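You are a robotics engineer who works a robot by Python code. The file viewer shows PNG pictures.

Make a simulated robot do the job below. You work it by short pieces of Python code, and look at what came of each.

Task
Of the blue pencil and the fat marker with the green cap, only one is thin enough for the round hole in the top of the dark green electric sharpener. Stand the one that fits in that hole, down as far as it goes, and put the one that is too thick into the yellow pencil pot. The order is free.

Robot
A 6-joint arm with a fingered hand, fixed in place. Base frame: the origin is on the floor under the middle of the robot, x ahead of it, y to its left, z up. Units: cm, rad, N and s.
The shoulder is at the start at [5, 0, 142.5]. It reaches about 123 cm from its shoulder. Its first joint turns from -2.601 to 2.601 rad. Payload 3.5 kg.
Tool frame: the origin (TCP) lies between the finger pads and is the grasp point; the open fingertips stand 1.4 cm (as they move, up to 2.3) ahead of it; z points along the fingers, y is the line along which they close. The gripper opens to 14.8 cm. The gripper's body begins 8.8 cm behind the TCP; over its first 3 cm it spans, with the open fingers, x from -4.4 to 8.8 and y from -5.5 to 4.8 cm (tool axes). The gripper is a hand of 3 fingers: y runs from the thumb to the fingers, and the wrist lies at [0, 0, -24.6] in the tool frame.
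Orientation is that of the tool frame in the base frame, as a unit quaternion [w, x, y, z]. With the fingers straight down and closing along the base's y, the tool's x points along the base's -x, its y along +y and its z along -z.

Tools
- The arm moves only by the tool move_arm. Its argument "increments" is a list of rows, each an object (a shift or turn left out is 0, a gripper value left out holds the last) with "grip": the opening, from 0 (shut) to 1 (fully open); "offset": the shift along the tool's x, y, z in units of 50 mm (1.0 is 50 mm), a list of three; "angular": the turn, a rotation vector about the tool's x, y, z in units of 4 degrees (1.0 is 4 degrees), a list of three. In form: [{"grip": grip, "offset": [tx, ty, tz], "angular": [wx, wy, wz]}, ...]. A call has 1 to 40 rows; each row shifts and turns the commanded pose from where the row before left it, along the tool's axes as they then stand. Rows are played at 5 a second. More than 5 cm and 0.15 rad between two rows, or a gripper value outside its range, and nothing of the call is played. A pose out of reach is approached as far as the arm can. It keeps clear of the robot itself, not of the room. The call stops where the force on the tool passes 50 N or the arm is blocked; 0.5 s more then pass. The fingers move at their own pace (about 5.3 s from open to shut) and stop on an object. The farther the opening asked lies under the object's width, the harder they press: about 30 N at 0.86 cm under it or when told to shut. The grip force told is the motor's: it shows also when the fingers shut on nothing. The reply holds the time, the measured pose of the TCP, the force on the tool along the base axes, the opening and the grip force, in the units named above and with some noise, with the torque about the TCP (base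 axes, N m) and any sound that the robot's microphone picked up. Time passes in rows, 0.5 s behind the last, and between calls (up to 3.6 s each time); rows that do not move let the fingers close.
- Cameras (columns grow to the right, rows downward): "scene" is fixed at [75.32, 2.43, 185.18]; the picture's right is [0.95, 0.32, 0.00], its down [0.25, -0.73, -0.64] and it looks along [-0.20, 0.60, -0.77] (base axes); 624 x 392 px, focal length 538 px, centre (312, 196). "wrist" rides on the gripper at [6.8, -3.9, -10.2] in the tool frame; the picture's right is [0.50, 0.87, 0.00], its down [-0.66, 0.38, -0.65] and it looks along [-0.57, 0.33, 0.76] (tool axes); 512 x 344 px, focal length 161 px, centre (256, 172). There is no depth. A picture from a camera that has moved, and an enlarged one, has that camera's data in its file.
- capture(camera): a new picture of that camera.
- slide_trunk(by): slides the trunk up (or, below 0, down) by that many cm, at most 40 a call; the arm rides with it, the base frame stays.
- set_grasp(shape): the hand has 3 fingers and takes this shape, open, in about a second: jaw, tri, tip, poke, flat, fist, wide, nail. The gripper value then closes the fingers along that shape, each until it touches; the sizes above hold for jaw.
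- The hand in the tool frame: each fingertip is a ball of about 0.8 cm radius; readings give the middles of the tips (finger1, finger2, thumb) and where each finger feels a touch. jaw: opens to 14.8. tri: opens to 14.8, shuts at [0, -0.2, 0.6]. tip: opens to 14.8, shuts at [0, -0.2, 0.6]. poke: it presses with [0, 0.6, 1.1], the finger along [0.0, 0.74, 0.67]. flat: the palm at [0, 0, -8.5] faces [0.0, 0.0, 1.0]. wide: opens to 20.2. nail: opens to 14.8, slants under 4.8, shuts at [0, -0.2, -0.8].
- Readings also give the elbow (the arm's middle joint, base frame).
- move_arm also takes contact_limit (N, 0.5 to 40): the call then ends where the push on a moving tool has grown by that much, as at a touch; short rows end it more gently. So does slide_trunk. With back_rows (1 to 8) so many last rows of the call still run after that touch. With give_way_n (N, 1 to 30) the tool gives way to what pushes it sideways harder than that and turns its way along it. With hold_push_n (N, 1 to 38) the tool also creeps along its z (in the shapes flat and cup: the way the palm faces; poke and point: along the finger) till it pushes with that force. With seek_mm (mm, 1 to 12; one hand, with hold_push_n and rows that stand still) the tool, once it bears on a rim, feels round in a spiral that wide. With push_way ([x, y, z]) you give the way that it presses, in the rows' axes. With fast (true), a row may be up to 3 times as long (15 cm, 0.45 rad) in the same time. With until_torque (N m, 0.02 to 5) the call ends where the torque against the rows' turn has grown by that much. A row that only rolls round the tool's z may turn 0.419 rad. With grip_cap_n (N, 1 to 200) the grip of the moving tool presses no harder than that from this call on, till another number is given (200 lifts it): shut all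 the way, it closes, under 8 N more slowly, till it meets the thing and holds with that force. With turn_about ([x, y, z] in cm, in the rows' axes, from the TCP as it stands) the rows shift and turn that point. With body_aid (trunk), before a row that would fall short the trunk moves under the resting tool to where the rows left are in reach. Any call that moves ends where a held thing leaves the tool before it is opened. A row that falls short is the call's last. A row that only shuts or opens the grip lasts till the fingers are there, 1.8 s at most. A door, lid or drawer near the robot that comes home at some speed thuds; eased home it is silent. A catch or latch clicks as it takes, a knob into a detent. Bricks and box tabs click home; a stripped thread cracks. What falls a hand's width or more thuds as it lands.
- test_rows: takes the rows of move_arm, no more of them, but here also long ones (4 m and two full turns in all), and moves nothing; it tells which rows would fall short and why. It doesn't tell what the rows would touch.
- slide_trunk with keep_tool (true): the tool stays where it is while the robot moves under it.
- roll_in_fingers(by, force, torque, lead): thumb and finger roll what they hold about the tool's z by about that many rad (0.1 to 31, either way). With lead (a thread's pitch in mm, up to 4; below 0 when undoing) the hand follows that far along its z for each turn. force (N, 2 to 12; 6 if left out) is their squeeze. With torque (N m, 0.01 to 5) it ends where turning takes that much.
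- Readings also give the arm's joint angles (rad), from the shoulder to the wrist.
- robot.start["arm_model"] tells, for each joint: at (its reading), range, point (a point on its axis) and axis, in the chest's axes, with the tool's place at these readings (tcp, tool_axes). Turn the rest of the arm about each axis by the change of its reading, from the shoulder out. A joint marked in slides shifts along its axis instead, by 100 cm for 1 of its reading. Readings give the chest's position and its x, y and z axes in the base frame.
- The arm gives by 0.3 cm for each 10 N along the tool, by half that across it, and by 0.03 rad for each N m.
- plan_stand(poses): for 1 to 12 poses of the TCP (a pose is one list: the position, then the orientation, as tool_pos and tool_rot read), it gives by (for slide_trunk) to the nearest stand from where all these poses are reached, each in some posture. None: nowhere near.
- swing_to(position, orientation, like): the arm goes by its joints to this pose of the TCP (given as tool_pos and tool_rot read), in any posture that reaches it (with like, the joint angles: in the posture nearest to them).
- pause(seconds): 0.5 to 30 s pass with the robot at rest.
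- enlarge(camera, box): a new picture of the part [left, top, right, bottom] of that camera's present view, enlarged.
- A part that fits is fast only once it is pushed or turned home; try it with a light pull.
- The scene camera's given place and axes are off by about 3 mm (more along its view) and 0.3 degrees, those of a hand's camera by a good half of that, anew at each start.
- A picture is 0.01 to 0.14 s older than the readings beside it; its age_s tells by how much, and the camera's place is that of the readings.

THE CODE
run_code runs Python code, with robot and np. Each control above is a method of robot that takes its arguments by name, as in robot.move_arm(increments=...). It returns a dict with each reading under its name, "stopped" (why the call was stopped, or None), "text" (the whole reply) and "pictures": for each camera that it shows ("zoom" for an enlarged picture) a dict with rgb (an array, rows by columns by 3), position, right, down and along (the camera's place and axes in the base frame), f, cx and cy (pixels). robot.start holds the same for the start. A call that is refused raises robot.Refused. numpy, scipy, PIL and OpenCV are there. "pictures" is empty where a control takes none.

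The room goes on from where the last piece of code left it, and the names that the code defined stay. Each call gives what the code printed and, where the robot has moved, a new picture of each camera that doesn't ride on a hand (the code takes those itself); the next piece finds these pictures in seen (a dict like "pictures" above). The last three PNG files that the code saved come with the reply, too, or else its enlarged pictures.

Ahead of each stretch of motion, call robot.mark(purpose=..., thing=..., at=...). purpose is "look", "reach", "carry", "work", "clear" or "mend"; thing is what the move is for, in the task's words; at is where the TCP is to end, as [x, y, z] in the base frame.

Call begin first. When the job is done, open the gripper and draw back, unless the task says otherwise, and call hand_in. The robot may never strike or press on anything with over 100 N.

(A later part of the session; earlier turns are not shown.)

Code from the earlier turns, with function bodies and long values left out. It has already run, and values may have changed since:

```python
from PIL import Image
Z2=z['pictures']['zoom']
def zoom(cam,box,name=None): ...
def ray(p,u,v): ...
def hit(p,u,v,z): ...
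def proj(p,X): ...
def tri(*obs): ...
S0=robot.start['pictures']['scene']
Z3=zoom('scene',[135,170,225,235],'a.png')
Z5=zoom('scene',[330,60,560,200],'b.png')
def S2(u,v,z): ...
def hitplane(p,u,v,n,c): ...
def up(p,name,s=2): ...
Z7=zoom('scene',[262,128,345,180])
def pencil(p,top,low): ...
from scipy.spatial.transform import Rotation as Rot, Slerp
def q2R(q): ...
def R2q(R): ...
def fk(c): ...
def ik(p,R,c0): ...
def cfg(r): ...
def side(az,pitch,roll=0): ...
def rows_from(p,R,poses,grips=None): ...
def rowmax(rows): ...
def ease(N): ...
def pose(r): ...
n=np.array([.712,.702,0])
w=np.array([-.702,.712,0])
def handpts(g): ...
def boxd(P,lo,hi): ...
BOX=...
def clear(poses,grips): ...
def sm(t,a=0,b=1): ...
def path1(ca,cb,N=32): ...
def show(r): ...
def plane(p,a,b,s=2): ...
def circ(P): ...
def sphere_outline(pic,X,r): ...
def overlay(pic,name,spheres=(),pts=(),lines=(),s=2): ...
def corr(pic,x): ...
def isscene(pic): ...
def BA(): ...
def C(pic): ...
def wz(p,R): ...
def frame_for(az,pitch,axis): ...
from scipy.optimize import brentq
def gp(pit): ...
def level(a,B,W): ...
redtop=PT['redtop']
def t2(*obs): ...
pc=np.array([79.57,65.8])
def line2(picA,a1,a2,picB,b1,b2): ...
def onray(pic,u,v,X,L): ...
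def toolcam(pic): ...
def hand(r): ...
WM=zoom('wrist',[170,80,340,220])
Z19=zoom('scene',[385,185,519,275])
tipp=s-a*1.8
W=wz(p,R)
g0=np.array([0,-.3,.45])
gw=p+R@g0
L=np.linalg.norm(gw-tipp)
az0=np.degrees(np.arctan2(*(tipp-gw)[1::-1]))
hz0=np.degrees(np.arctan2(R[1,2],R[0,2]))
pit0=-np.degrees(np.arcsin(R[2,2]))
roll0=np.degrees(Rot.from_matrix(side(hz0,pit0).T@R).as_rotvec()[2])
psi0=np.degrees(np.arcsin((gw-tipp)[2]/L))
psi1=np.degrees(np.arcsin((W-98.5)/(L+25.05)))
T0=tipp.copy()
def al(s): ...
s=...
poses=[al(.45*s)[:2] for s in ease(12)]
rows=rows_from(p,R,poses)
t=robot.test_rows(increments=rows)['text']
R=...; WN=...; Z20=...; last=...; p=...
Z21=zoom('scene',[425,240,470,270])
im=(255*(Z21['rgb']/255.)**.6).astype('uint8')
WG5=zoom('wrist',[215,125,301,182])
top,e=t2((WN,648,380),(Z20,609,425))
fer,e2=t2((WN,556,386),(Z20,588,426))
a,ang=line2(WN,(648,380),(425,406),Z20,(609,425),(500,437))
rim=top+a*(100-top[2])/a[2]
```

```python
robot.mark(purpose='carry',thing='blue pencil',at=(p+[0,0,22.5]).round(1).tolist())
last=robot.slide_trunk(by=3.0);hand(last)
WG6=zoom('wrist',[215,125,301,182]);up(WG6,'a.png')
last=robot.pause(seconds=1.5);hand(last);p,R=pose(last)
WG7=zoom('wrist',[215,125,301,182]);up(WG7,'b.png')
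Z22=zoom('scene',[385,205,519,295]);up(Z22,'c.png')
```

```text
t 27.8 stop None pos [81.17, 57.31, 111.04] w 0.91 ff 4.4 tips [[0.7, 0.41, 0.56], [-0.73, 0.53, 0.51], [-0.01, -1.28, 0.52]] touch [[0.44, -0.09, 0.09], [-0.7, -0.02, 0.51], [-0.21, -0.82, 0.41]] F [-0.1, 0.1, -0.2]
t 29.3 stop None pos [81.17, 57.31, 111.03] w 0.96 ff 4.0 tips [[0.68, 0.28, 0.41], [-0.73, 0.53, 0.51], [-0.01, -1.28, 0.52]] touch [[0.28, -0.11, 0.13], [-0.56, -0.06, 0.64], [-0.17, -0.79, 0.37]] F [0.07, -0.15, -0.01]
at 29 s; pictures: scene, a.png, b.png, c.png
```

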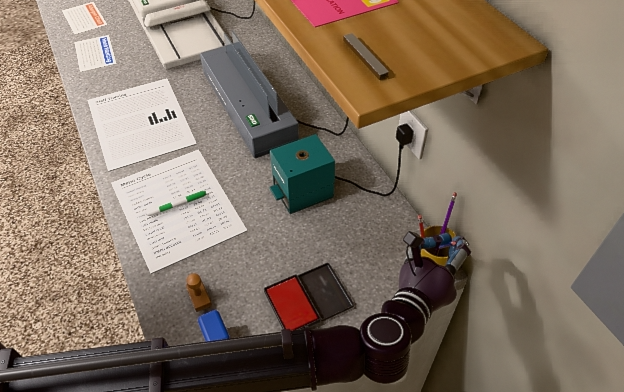

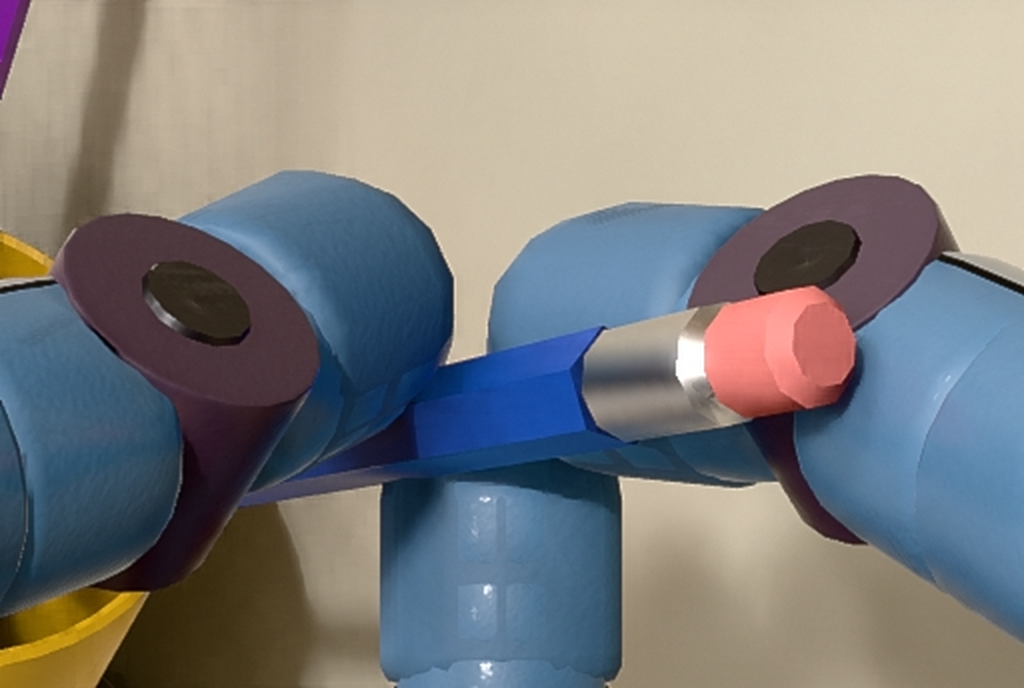

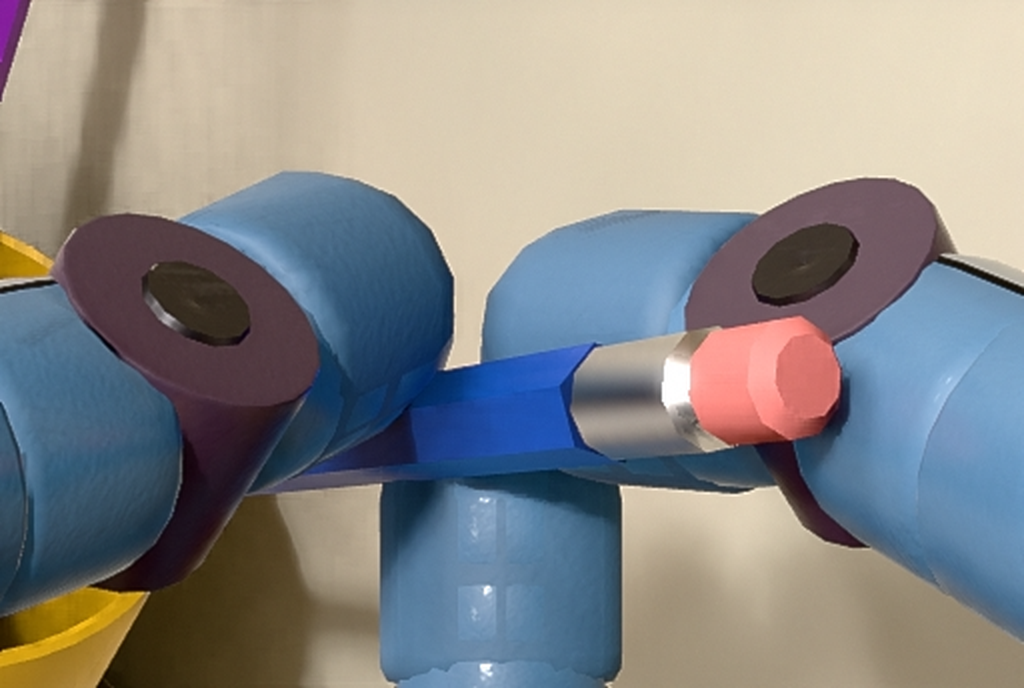

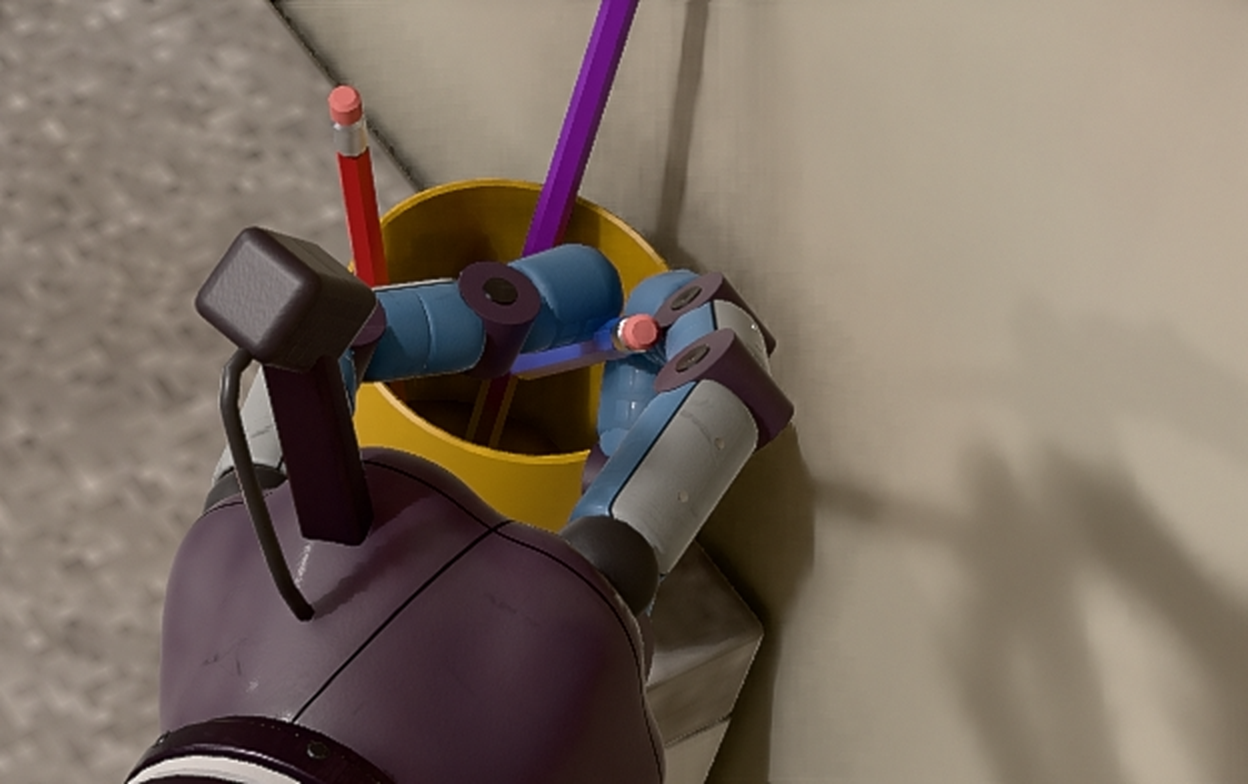

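```python
top,e=t2((WG7,806,375),(Z22,641,329));topT=R.T@(top-p);print(topT,e)
aT=np.array([.742,.157,-.652]);aT/=np.linalg.norm(aT);tipT=topT-18.3*aT
HOLE=hit(C(Z7),606/2,403/2,102.6);print('hole',HOLE,'tipT',tipT)
Wgoal=104.6+(np.array([0,0,-24.6])-tipT)@aT;by=Wgoal-wz(p,R);print(Wgoal,by)
BOX['shelf']=([79.5,-12.8,140.5],[110,200,145])
print(clear([(p+[0,0,by],R)],[0]))
if 18<by<21:
    last=robot.slide_trunk(by=float(by));hand(last);p,R=pose(last)
    WG8=zoom('wrist',[215,125,301,182]);up(WG8,'a.png')
    u,v=proj(S0,p);Z23=zoom('scene',[int(u-75),int(v-35),int(u+59),int(v+55)]);overlay(C(Z23),'b.png',pts=[p+R@tipT,p+R@topT])
```

```text
[ 2.559  0.032 -1.801] [0.072, 0.072]
hole [ 47.99   76.791 102.6  ] tipT [-11.017  -2.841  10.129]
135.85922148795646 20.11073515197873
{'counter': np.float64(37.8), 'wall': np.float64(8.5), 'shelf': np.float64(2.5), 'stamps': np.float64(37.4), 'sharp': np.float64(41.7), 'binder': np.float64(54.9)}
t 32.0 stop None pos [81.05, 57.44, 131.16] w 0.97 ff 4.1 tips [[0.65, 0.42, 0.39], [-1.02, 0.45, 0.53], [-0.01, -1.28, 0.52]] touch [[0.18, -0.06, 0.05], [-0.65, -0.11, 0.56], [-0.23, -0.71, 0.46]] F [0.4, 0.5, 0.2]
at 32 s; pictures: scene, a.png, b.png
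```

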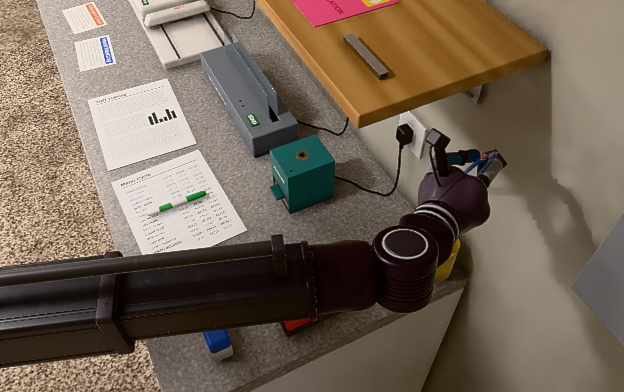

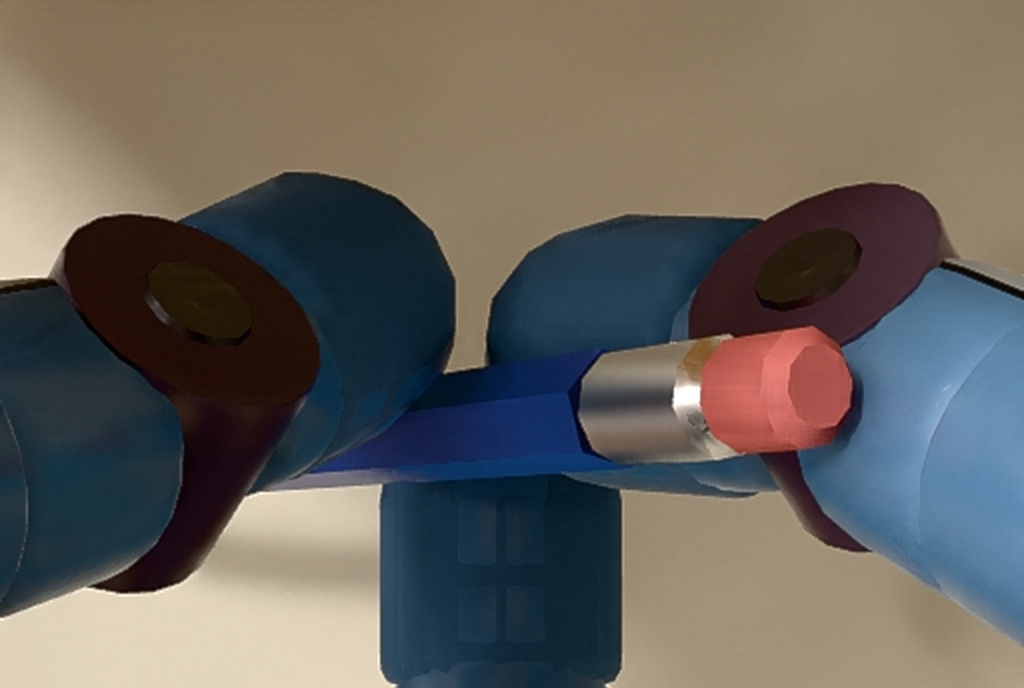

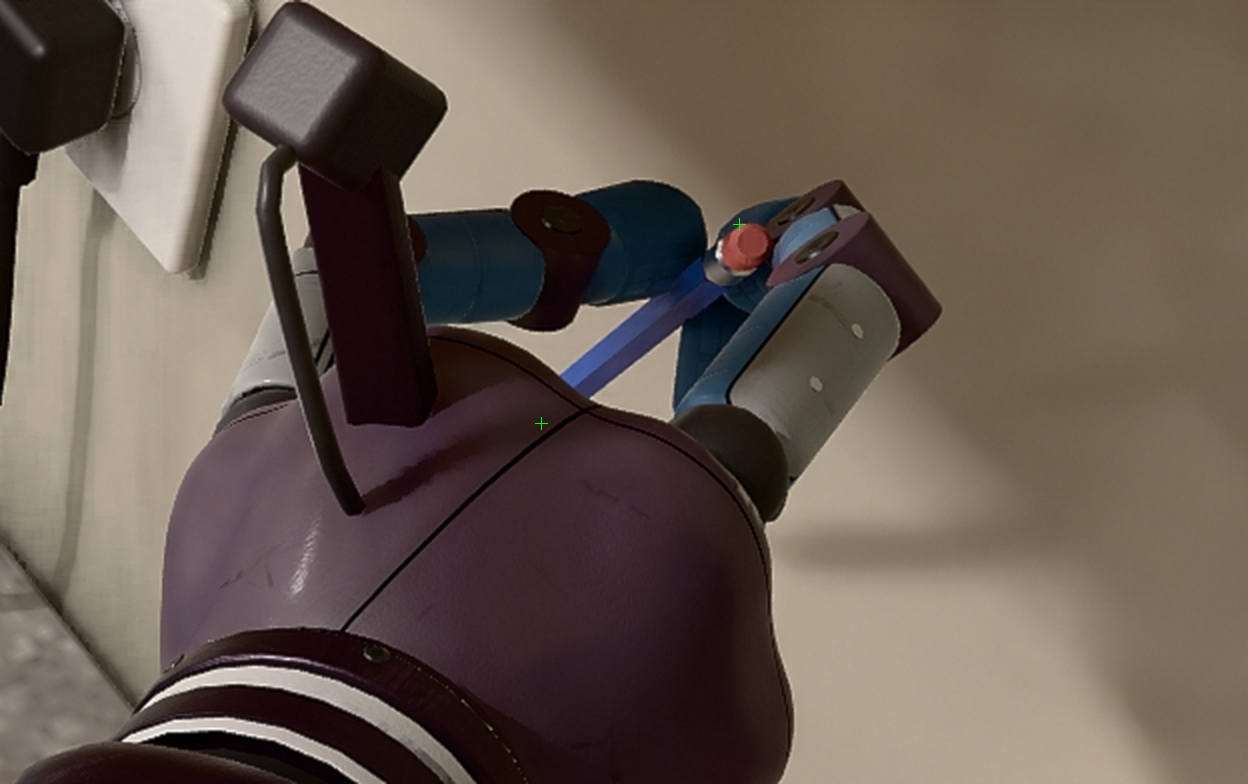

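```python
topT=np.array([2.58,.25,-2.15]);tipT=topT-18.3*aT
def upright(aT,az):
    z=np.array([0,0,1.]);hT=z-aT*(aT@z);hT/=np.linalg.norm(hT);hW=side(az,0)[:,2]
    return np.c_[hW,np.cross(z,hW),z]@np.c_[hT,np.cross(aT,hT),aT].T
W=wz(p,R);RS=upright(aT,62);PS,_=level(HOLE-RS@tipT,RS,W);print(PS,PS+RS@tipT)
ca=cfg(last);off=p-fk(ca)[0];print(off)
cb=ik(PS-off,RS,[-1.05,135,.13,0,-.7,1.4]);print(ca,cb);cb[1]=ca[1]
N=30;poses=[]
for t in np.arange(1,N+1)/N:
    s=np.array([sm(t,.15,1),1,sm(t,0,.6),sm(t,0,.85),sm(t,0,1),sm(t,0,.85)]);a_,B=fk(ca+(cb-ca)*s);poses.append((a_+off,B))
for a_,B in poses[1::2]:
    tp=a_+B@tipT;print('tip',tp,round(tp@n,1),'tilt',np.degrees(np.arccos(min(1,(B@aT)[2]))).round(),clear([(a_,B)],[0])['shelf'],round((a_-24.6*B[:,2])@n,1))
rows=rows_from(fk(ca)[0]+off,fk(ca)[1],poses);print(rowmax(rows),robot.test_rows(increments=rows)['text'])
```

```text
[ 48.222  76.612 119.914] [ 47.99   76.791 104.968]
[-0.102  0.012  0.009]
[ -0.457 135.95    0.168   1.309  -0.857   0.239] [ -1.049 135.908   0.127   0.038  -0.711   1.312]
tip [ 79.652  65.131 118.158] 102.4 tilt 32.0 2.3 76.8
tip [ 79.131  63.957 116.813] 101.2 tilt 30.0 2.2 76.1
tip [ 78.107  62.53  114.885] 99.5 tilt 26.0 1.8 75.2
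tip [ 76.017  61.822 112.661] 97.5 tilt 23.0 1.7 74.5
tip [ 73.267  61.675 110.421] 95.5 tilt 19.0 1.5 74.0
tip [ 70.235  61.971 108.404] 93.5 tilt 15.0 2.7 73.6
tip [ 67.209  62.696 106.777] 91.9 tilt 12.0 3.8 73.2
tip [ 64.367  63.919 105.623] 90.7 tilt 9.0 2.0 73.0
tip [ 61.784  65.739 104.939] 90.1 tilt 6.0 2.0 72.8
tip [ 59.252  68.002 104.649] 89.9 tilt 4.0 2.2 72.7
tip [ 56.544  70.388 104.628] 89.7 tilt 2.0 2.6 72.2
tip [ 53.699  72.733 104.741] 89.3 tilt 1.0 3.2 71.6
tip [ 50.84   74.862 104.879] 88.8 tilt 0.0 3.7 71.0
tip [ 48.752  76.292 104.976] 88.3 tilt 0.0 4.2 70.5
tip [ 47.99   76.791 105.011] 88.1 tilt 0.0 4.3 70.3
(np.float64(2.053659094182979), np.float64(0.04347443247089549)) every row is in reach
fingertips at the last pose, as now bent (base frame): [[48.8, 77.1, 120.2], [48.7, 76.2, 119.1], [47.2, 77.4, 119.5]]
at 32 s; pictures: scene
```

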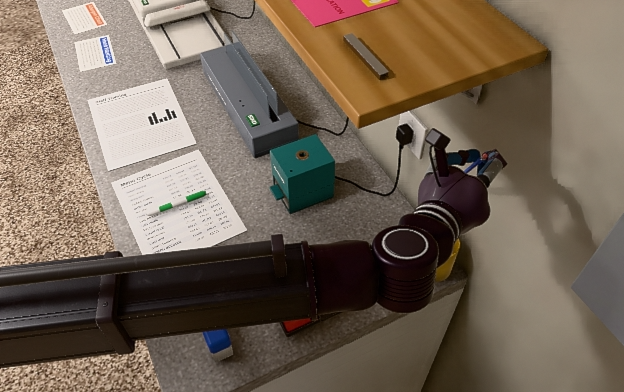

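```python
poses=[]
for t in np.arange(1,N+1)/N:
    s=np.array([sm(t,.2,1),1,sm(t,0,.5),sm(t,0,.9),sm(t,0,1),sm(t,0,.9)]);c=ca+(cb-ca)*s;c[2]-=.02*np.sin(np.pi*t)**2
    a_,B=fk(c);poses.append((a_+off,B))
print([clear([q],[0])['shelf'].item() for q in poses[1::2]],min((a_+B@tipT)[2] for a_,B in poses),min(np.linalg.norm(a_+B@tipT-redtop) for a_,B in poses))
rows=rows_from(fk(ca)[0]+off,fk(ca)[1],poses);t=robot.test_rows(increments=rows)['text']
if t.startswith('every'):
    robot.mark(purpose='carry',thing='blue pencil',at=PS.round(1).tolist())
    last=robot.move_arm(increments=rows,grip_cap_n=3.7);hand(last);p,R=pose(last)
    WO=robot.capture(camera='wrist')['pictures']['wrist'];overlay(C(WO),'a.png',pts=[p+R@tipT,p+R@topT,HOLE])
    Z24=zoom('scene',[240,70,380,180]);overlay(C(Z24),'b.png',pts=[p+R@tipT,p+R@topT,HOLE])
    WG9=zoom('wrist',[215,125,301,182]);up(WG9,'c.png')
```

```text
[2.2, 1.8, 1.5, 1.9, 1.1, 2.3, 3.4, 4.3, 4.7, 4.8, 4.6, 4.4, 4.3, 4.3, 4.3] 104.74474440045252 6.241009308052373
t 38.3 stop None pos [48.21, 76.52, 119.98] w 0.92 ff 2.5 tips [[0.69, 0.4, 0.47], [-0.89, 0.57, 0.54], [-0.01, -1.28, 0.52]] touch [[0.37, -0.14, 0.09], [-0.59, -0.08, 0.56], [-0.2, -0.76, 0.42]] F [-0.5, -0.4, -0.6]
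at 38 s; pictures: scene, a.png, b.png, c.png
```

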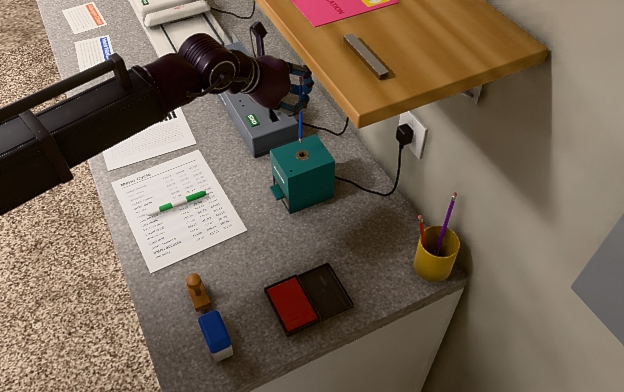

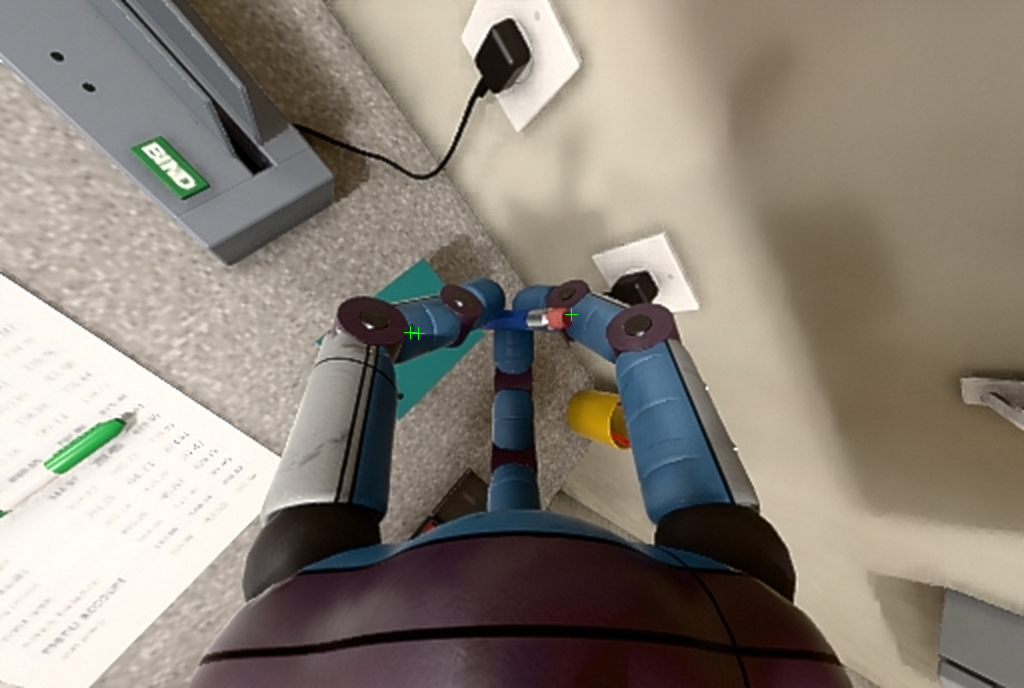

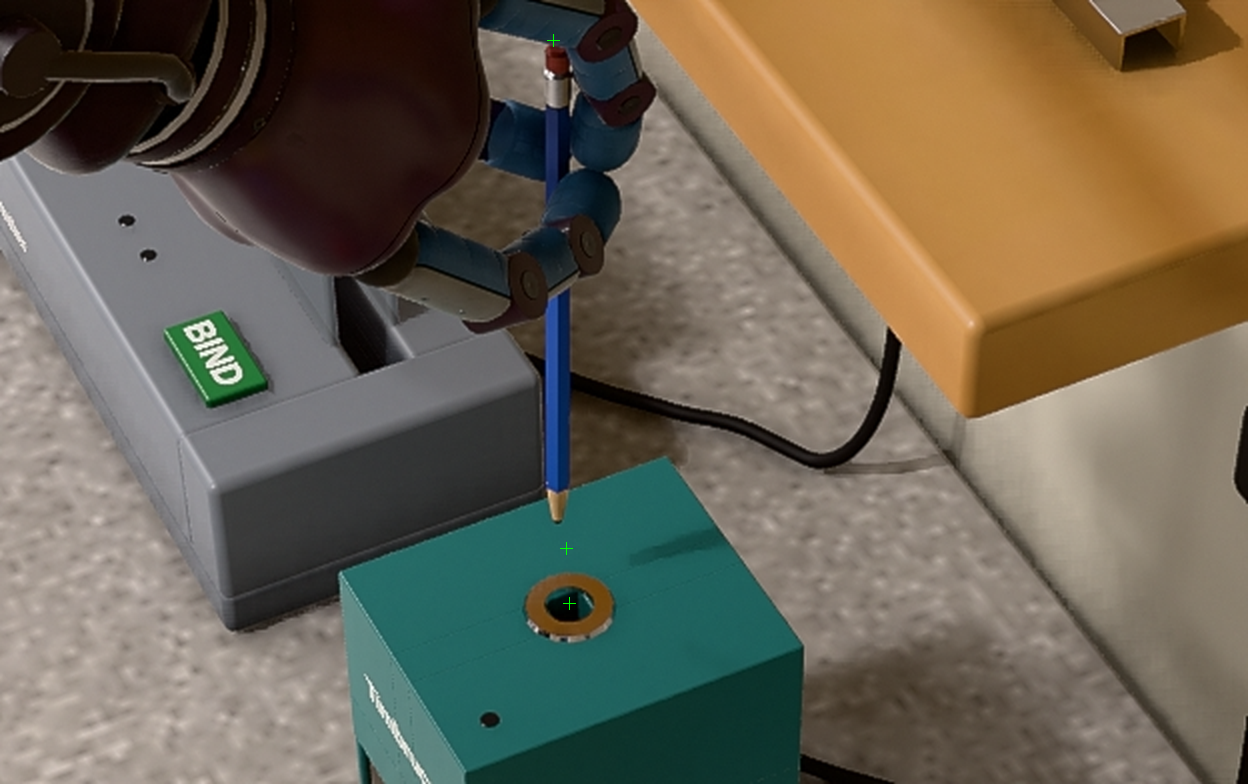

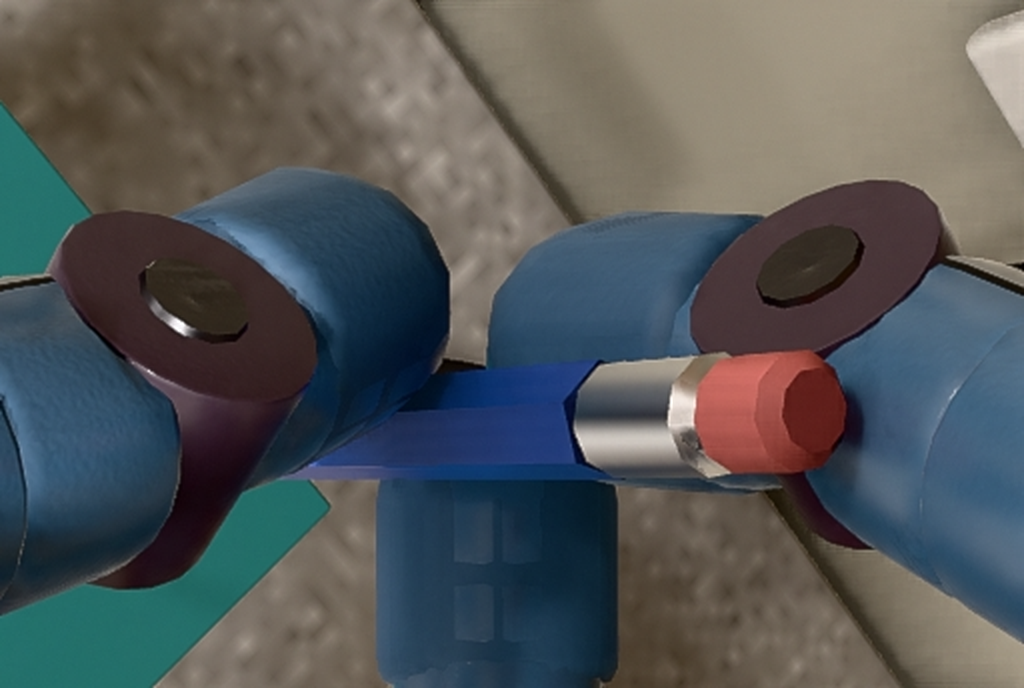

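```python
WP=zoom('wrist',[150,122,290,215]);up(WP,'a.png')
Z25=zoom('scene',[250,120,354,185]);up(Z25,'b.png')
WQ=zoom('wrist',[0,130,150,260]);up(WQ,'c.png')
print('bracket',tri((C(Z5),400,126),(C(WO),963/2,402/2)))
```

```text
bracket (array([ 79.179,  73.369, 127.619]), [0.181, 0.181])
at 38 s; pictures: a.png, b.png, c.png
```

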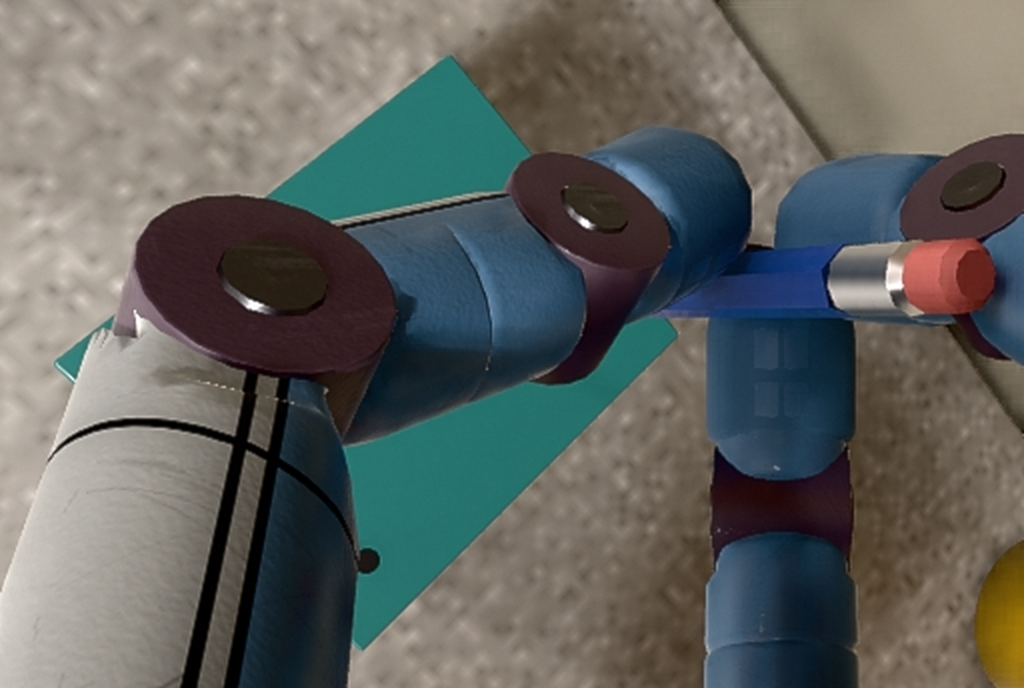

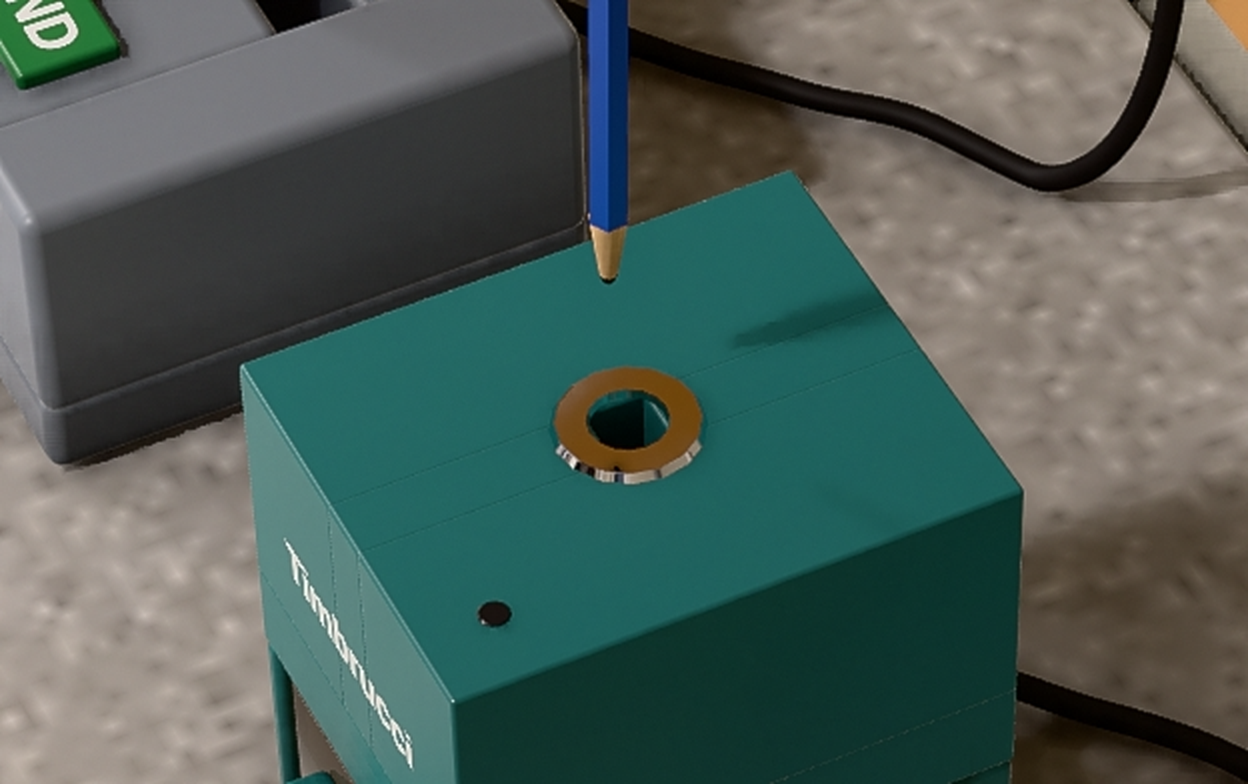

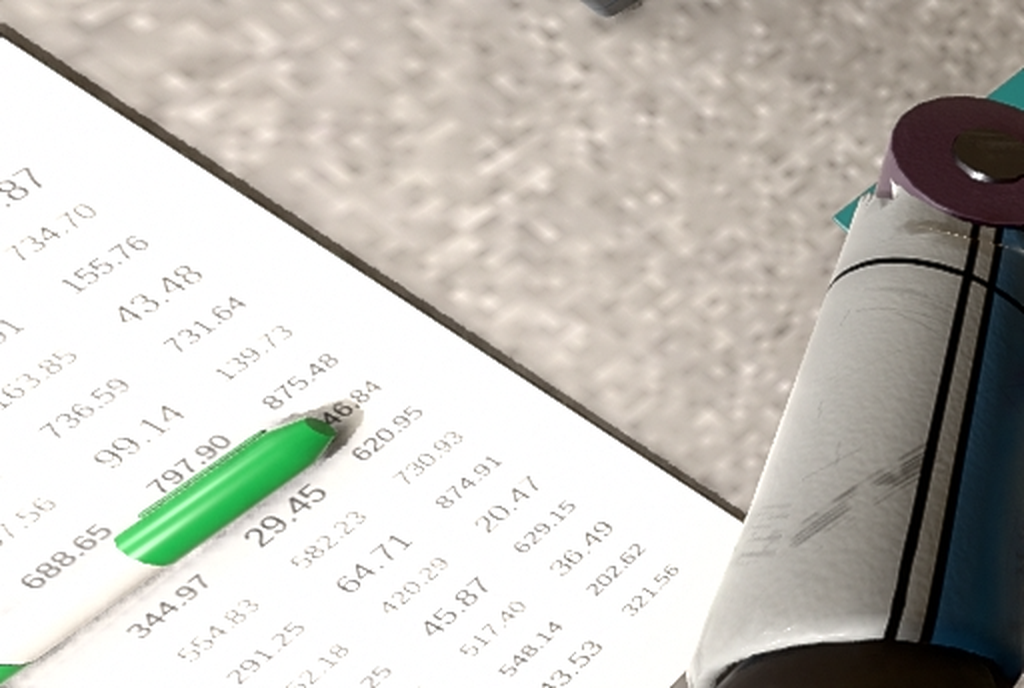

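```python
cs=[t2((WP,*a),(Z25,*b)) for a,b in [((54,362),(241,366)),((450,55),(794,170)),((679,335),(1023,490)),((361,651),(456,704)),((367,560),(494,613))]]
for c in cs:print(c)
cen=np.mean([c[0] for c in cs[:4]],0);print('centre',cen,'ring',hit(C(Z25),628/2,419/2,cen[2]+.25))
print('slot',[hit(C(Z25),u/2,v/2,cen[2]) for u,v in [(334,501),(366,549)]])
top,e=t2((WG9,812,410),(Z24,556,52));print(top,e,R.T@(top-p))
Nl,kl=plane(C(WG9),(290,479),(590,479));Nu,ku=plane(C(WG9),(440,374),(597,360))
if Nl@Nu<0:Nu=-Nu
Nm=Nl+Nu;Nm/=np.linalg.norm(Nm);oc=C(WG9)['position']
tipA=hitplane(C(Z25),608/2,278/2,Nm,Nm@oc)
dtop=Nl@(top-oc);print('dist top to lower edge plane',dtop)
tipB=hitplane(C(Z25),608/2,278/2,Nl,Nl@oc+dtop)
for tp in (tipA,tipB):print(tp,np.linalg.norm(tp-top),(top-tp)/np.linalg.norm(tp-top))
print('marker cap end',t2((WQ,320,428),(Z3,2*471,2*138)),'text',t2((WQ,286,514),(Z3,2*417,2*199)),t2((WQ,170,606),(Z3,2*333,2*234)))
```

```text
(array([ 41.061,  75.706, 102.737]), [0.055, 0.055])
(array([ 48.796,  83.433, 102.741]), [0.097, 0.097])
(array([ 55.089,  77.117, 102.766]), [0.08, 0.08])
(array([ 47.387,  69.4  , 102.736]), [0.096, 0.096])
(array([ 47.366,  71.476, 102.851]), [0.054, 0.054])
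centre [ 48.083  76.414 102.745] ring [ 48.128  76.431 102.995]
slot [array([ 43.841,  73.184, 102.745]), array([ 44.769,  72.298, 102.745])]
[ 48.044  76.631 123.043] [0.009, 0.009] [ 2.325  0.296 -1.982]
dist top to lower edge plane -0.36735916239833094
[ 47.505  77.293 105.457] 17.60705922794873 [ 0.031 -0.038  0.999]
[ 47.505  77.292 105.458] 17.60613591363277 [ 0.031 -0.038  0.999]
marker cap end (array([27.644, 68.568, 91.712]), [0.109, 0.109]) text (array([26.706, 65.792, 90.951]), [0.047, 0.047]) (array([24.493, 63.339, 90.929]), [0.049, 0.049])
at 38 s; pictures: none, as the robot has not moved
```

```python
HC=np.array([48.10,76.42,102.75])
tipT=R.T@(tipA-p);aT=R.T@(top-tipA);aT/=np.linalg.norm(aT)
RS=upright(aT,62);PS,_=level(HC-RS@tipT,RS,wz(p,R));print(PS,PS+RS@tipT)
def seg(p,R,p2,R2,N):
    sl=Slerp([0,1],Rot.from_matrix([R,R2]));W=wz(p,R)
    return [level(p+(p2-p)*s,sl(min(s,1)).as_matrix(),W) for s in ease(N)]
robot.mark(purpose='carry',thing='blue pencil',at=PS.round(1).tolist())
last=robot.move_arm(increments=rows_from(p,R,seg(p,R,PS,RS,4)));hand(last);p,R=pose(last)
WP2=zoom('wrist',[150,122,290,215]);up(WP2,'a.png')
Z26=zoom('scene',[250,120,354,185]);overlay(C(Z26),'b.png',pts=[p+R@tipT],lines=[[HC+[0,0,.25],HC+[0,0,1.5]]])
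WG10=zoom('wrist',[215,125,301,182]);up(WG10,'c.png')
```

```text
[ 48.368  76.204 119.648] [ 48.1    76.42  105.091]
t 39.4 stop None pos [48.2, 76.3, 119.62] w 0.92 ff 3.5 tips [[0.69, 0.4, 0.47], [-0.89, 0.57, 0.54], [-0.01, -1.28, 0.52]] touch [[0.38, -0.09, 0.14], [-0.58, -0.13, 0.59], [-0.16, -0.81, 0.43]] F [0.0, -0.2, 0.1]
at 39 s; pictures: scene, a.png, b.png, c.png
```

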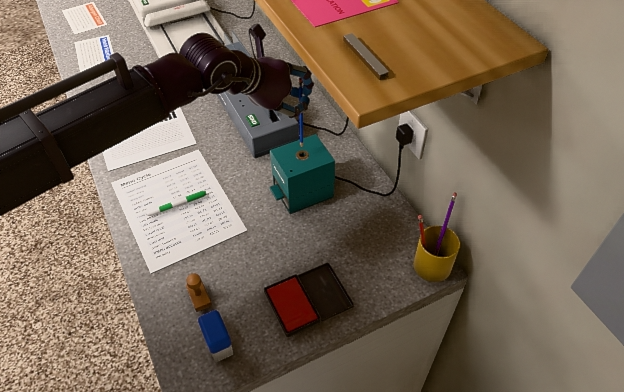

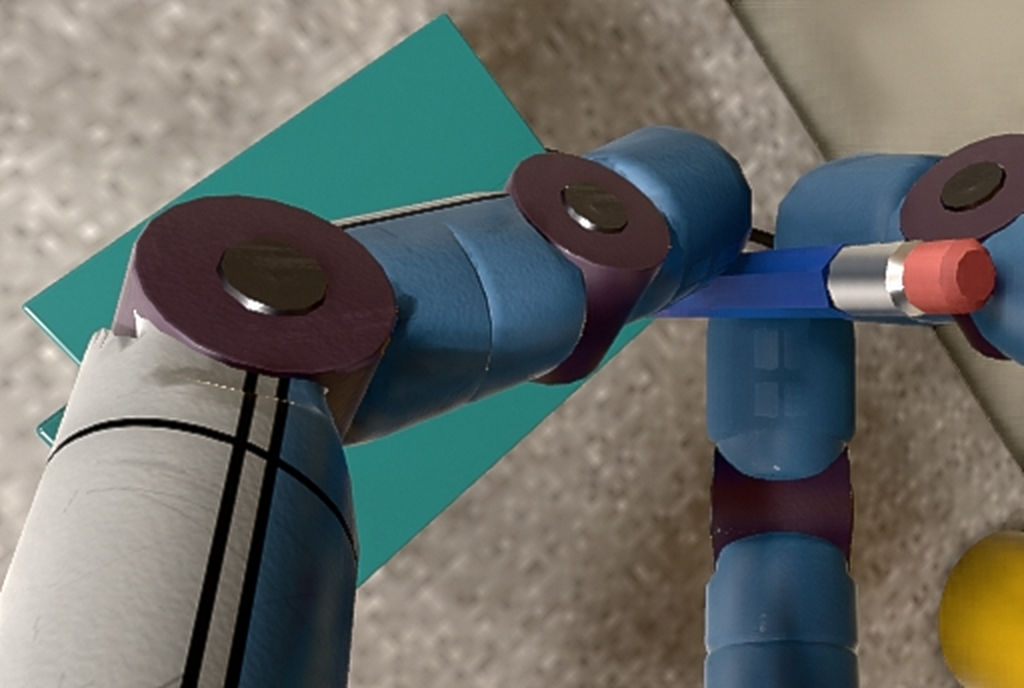

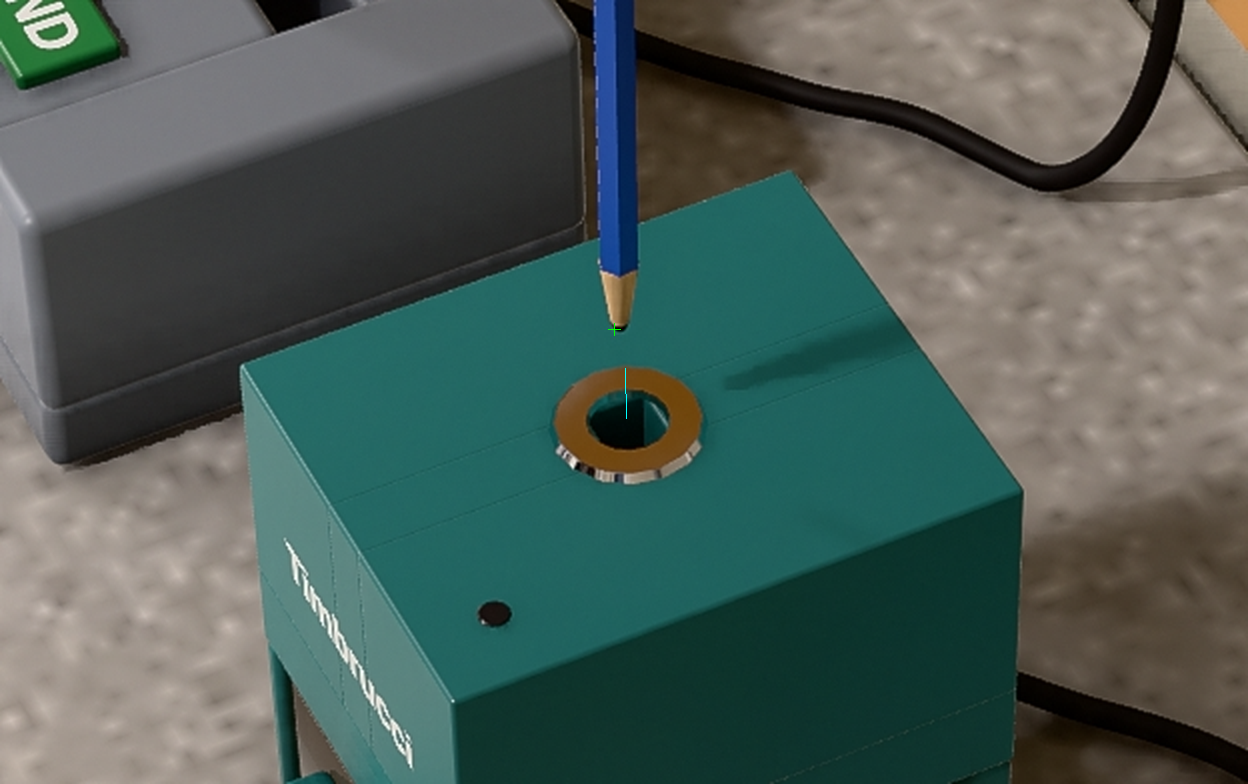

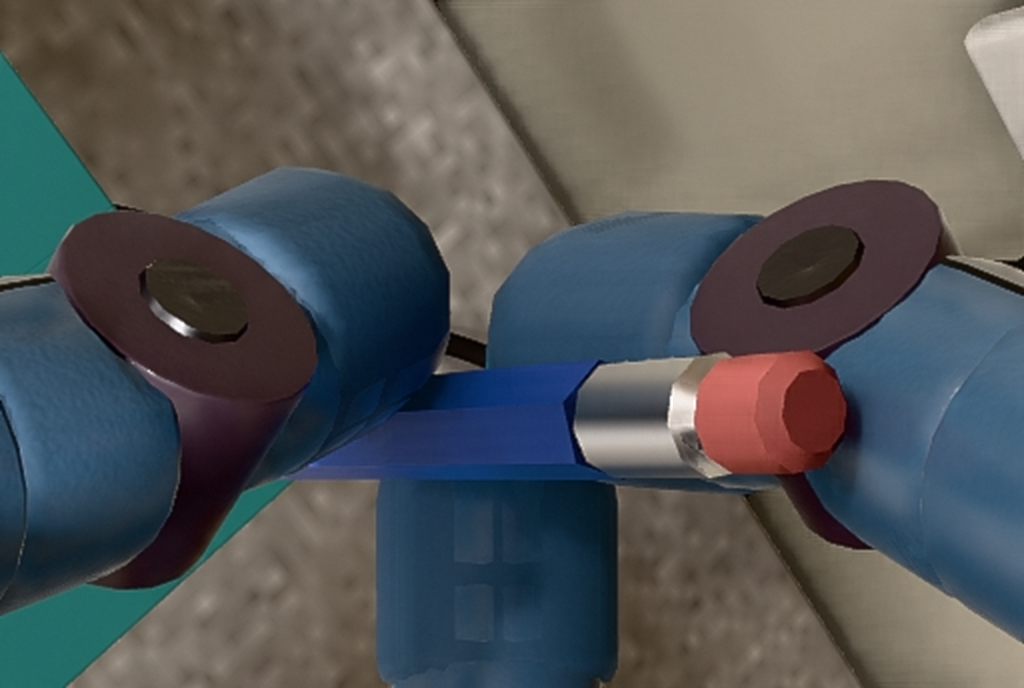

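```python
robot.mark(purpose='carry',thing='blue pencil',at=(p-[0,0,4]).round(1).tolist())
last=robot.slide_trunk(by=-4.0,contact_limit=2.5);hand(last);p,R=pose(last);print(p+R@tipT,[l for l in last['text'].split('\n') if 'sound' in l])
Z27=zoom('scene',[240,80,380,190]);overlay(C(Z27),'a.png',pts=[p+R@tipT])
WG11=zoom('wrist',[215,125,301,182]);up(WG11,'b.png')
```

```text
t 42.0 stop the held thing left the tool; the commanded pose is now the measured one pos [48.27, 76.38, 116.68] w 0.01 ff 2.7 tips [[0.74, 0.39, 0.69], [-0.71, 0.31, 0.73], [-0.01, -0.91, 0.69]] touch None F [0.8, 0.2, 0.0]
[ 48.004  76.649 102.124] []
at 42 s; pictures: scene, a.png, b.png
```

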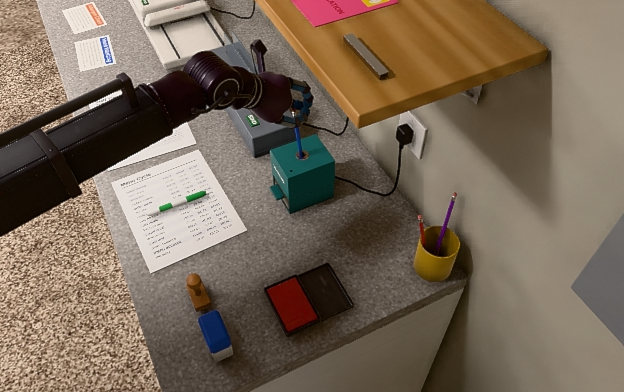

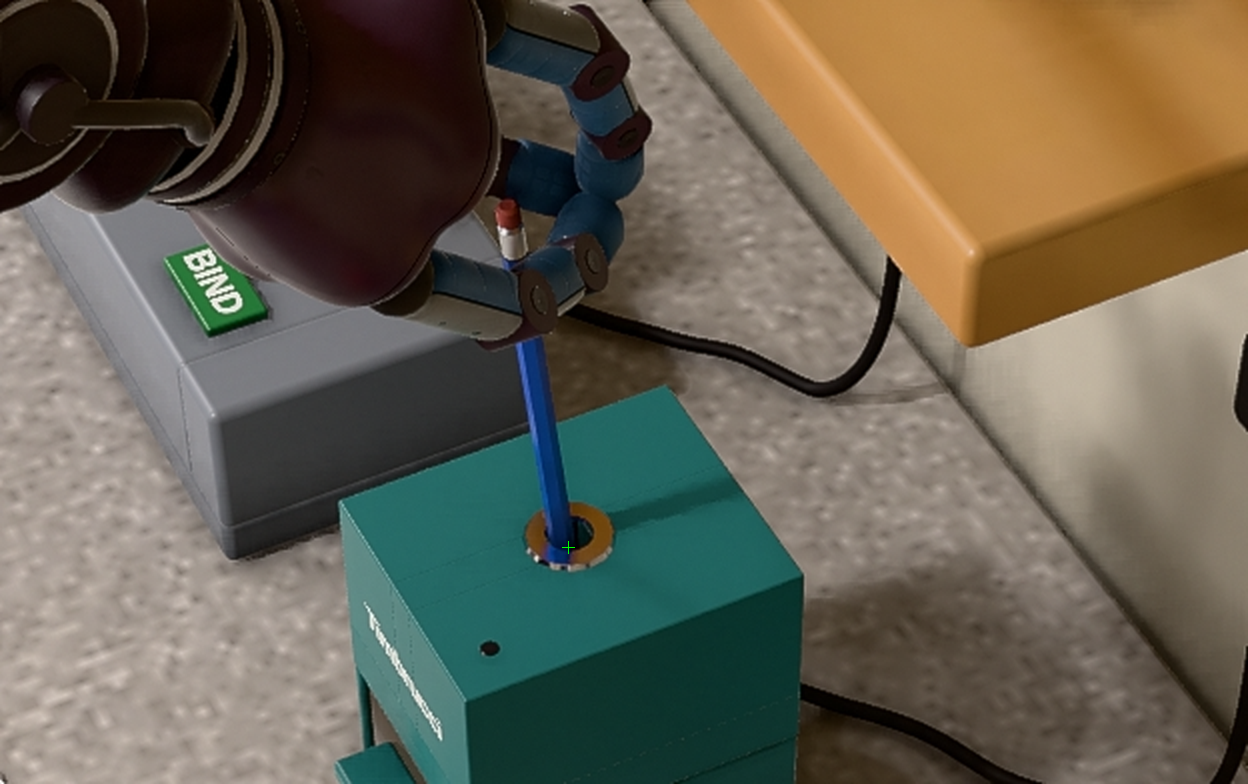

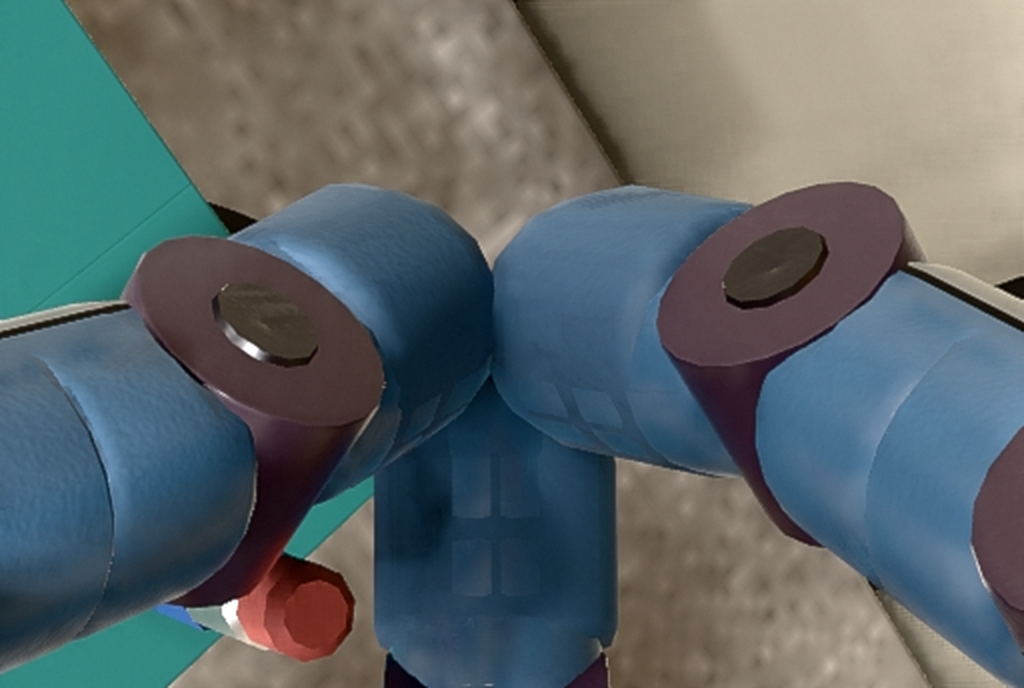

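```python
print(last['text'])
top,e=t2((WG11,316,617),(Z27,507,206));print(top,e,R.T@(top-p))
WR=zoom('wrist',[170,120,300,210]);up(WR,'a.png')
Z28=zoom('scene',[255,120,359,215]);up(Z28,'b.png')
print('seam',hitplane(C(Z2),248,273,n,n@np.array([47.39,69.4,0])),hitplane(C(Z2),249,294,n,n@np.array([47.39,69.4,0])),hitplane(C(Z2),252,349,n,n@np.array([47.39,69.4,0])))
d=top-HC;print(d,d@n,d@w,'depth',17.6-np.linalg.norm(d))
```

```text
clock: 42.0
tool_pos: [48.27, 76.38, 116.68]
tool_rot: [-0.162, 0.712, 0.57, 0.377]
wrist_force: [0.8, 0.2, 0.0]
wrist_torque: [0.01, 0.01, 0.02]
width: 0.01
finger_force: 2.7
shape: jaw
fingertips: [[0.74, 0.39, 0.69], [-0.71, 0.31, 0.73], [-0.01, -0.91, 0.69]]
joint angles: [-1.047, 0.0, 0.127, 0.127, 0.038, -0.726, 1.253]
elbow: [34.4, 51.14, 133.11]
trunk travel left (down, up): [-84.5, 12.5]
chest position: [-0.03, 0.02, 132.98]
chest axes: [[1.0, 0.0, 0.0001], [0.0, 1.0, 0.0], [-0.0001, 0.0, 1.0]]
stopped: the held thing left the tool; the commanded pose is now the measured one
[ 47.081  75.133 116.495] [0.024, 0.024] [-1.072 -0.776 -1.119]
seam [47.474 69.315 97.743] [47.454 69.335 95.924] [47.441 69.349 91.   ]
[-1.019 -1.287 13.745] -1.6289312088335277 -0.20088330505721685 depth 3.757478687016075
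at 42 s; pictures: a.png, b.png
```

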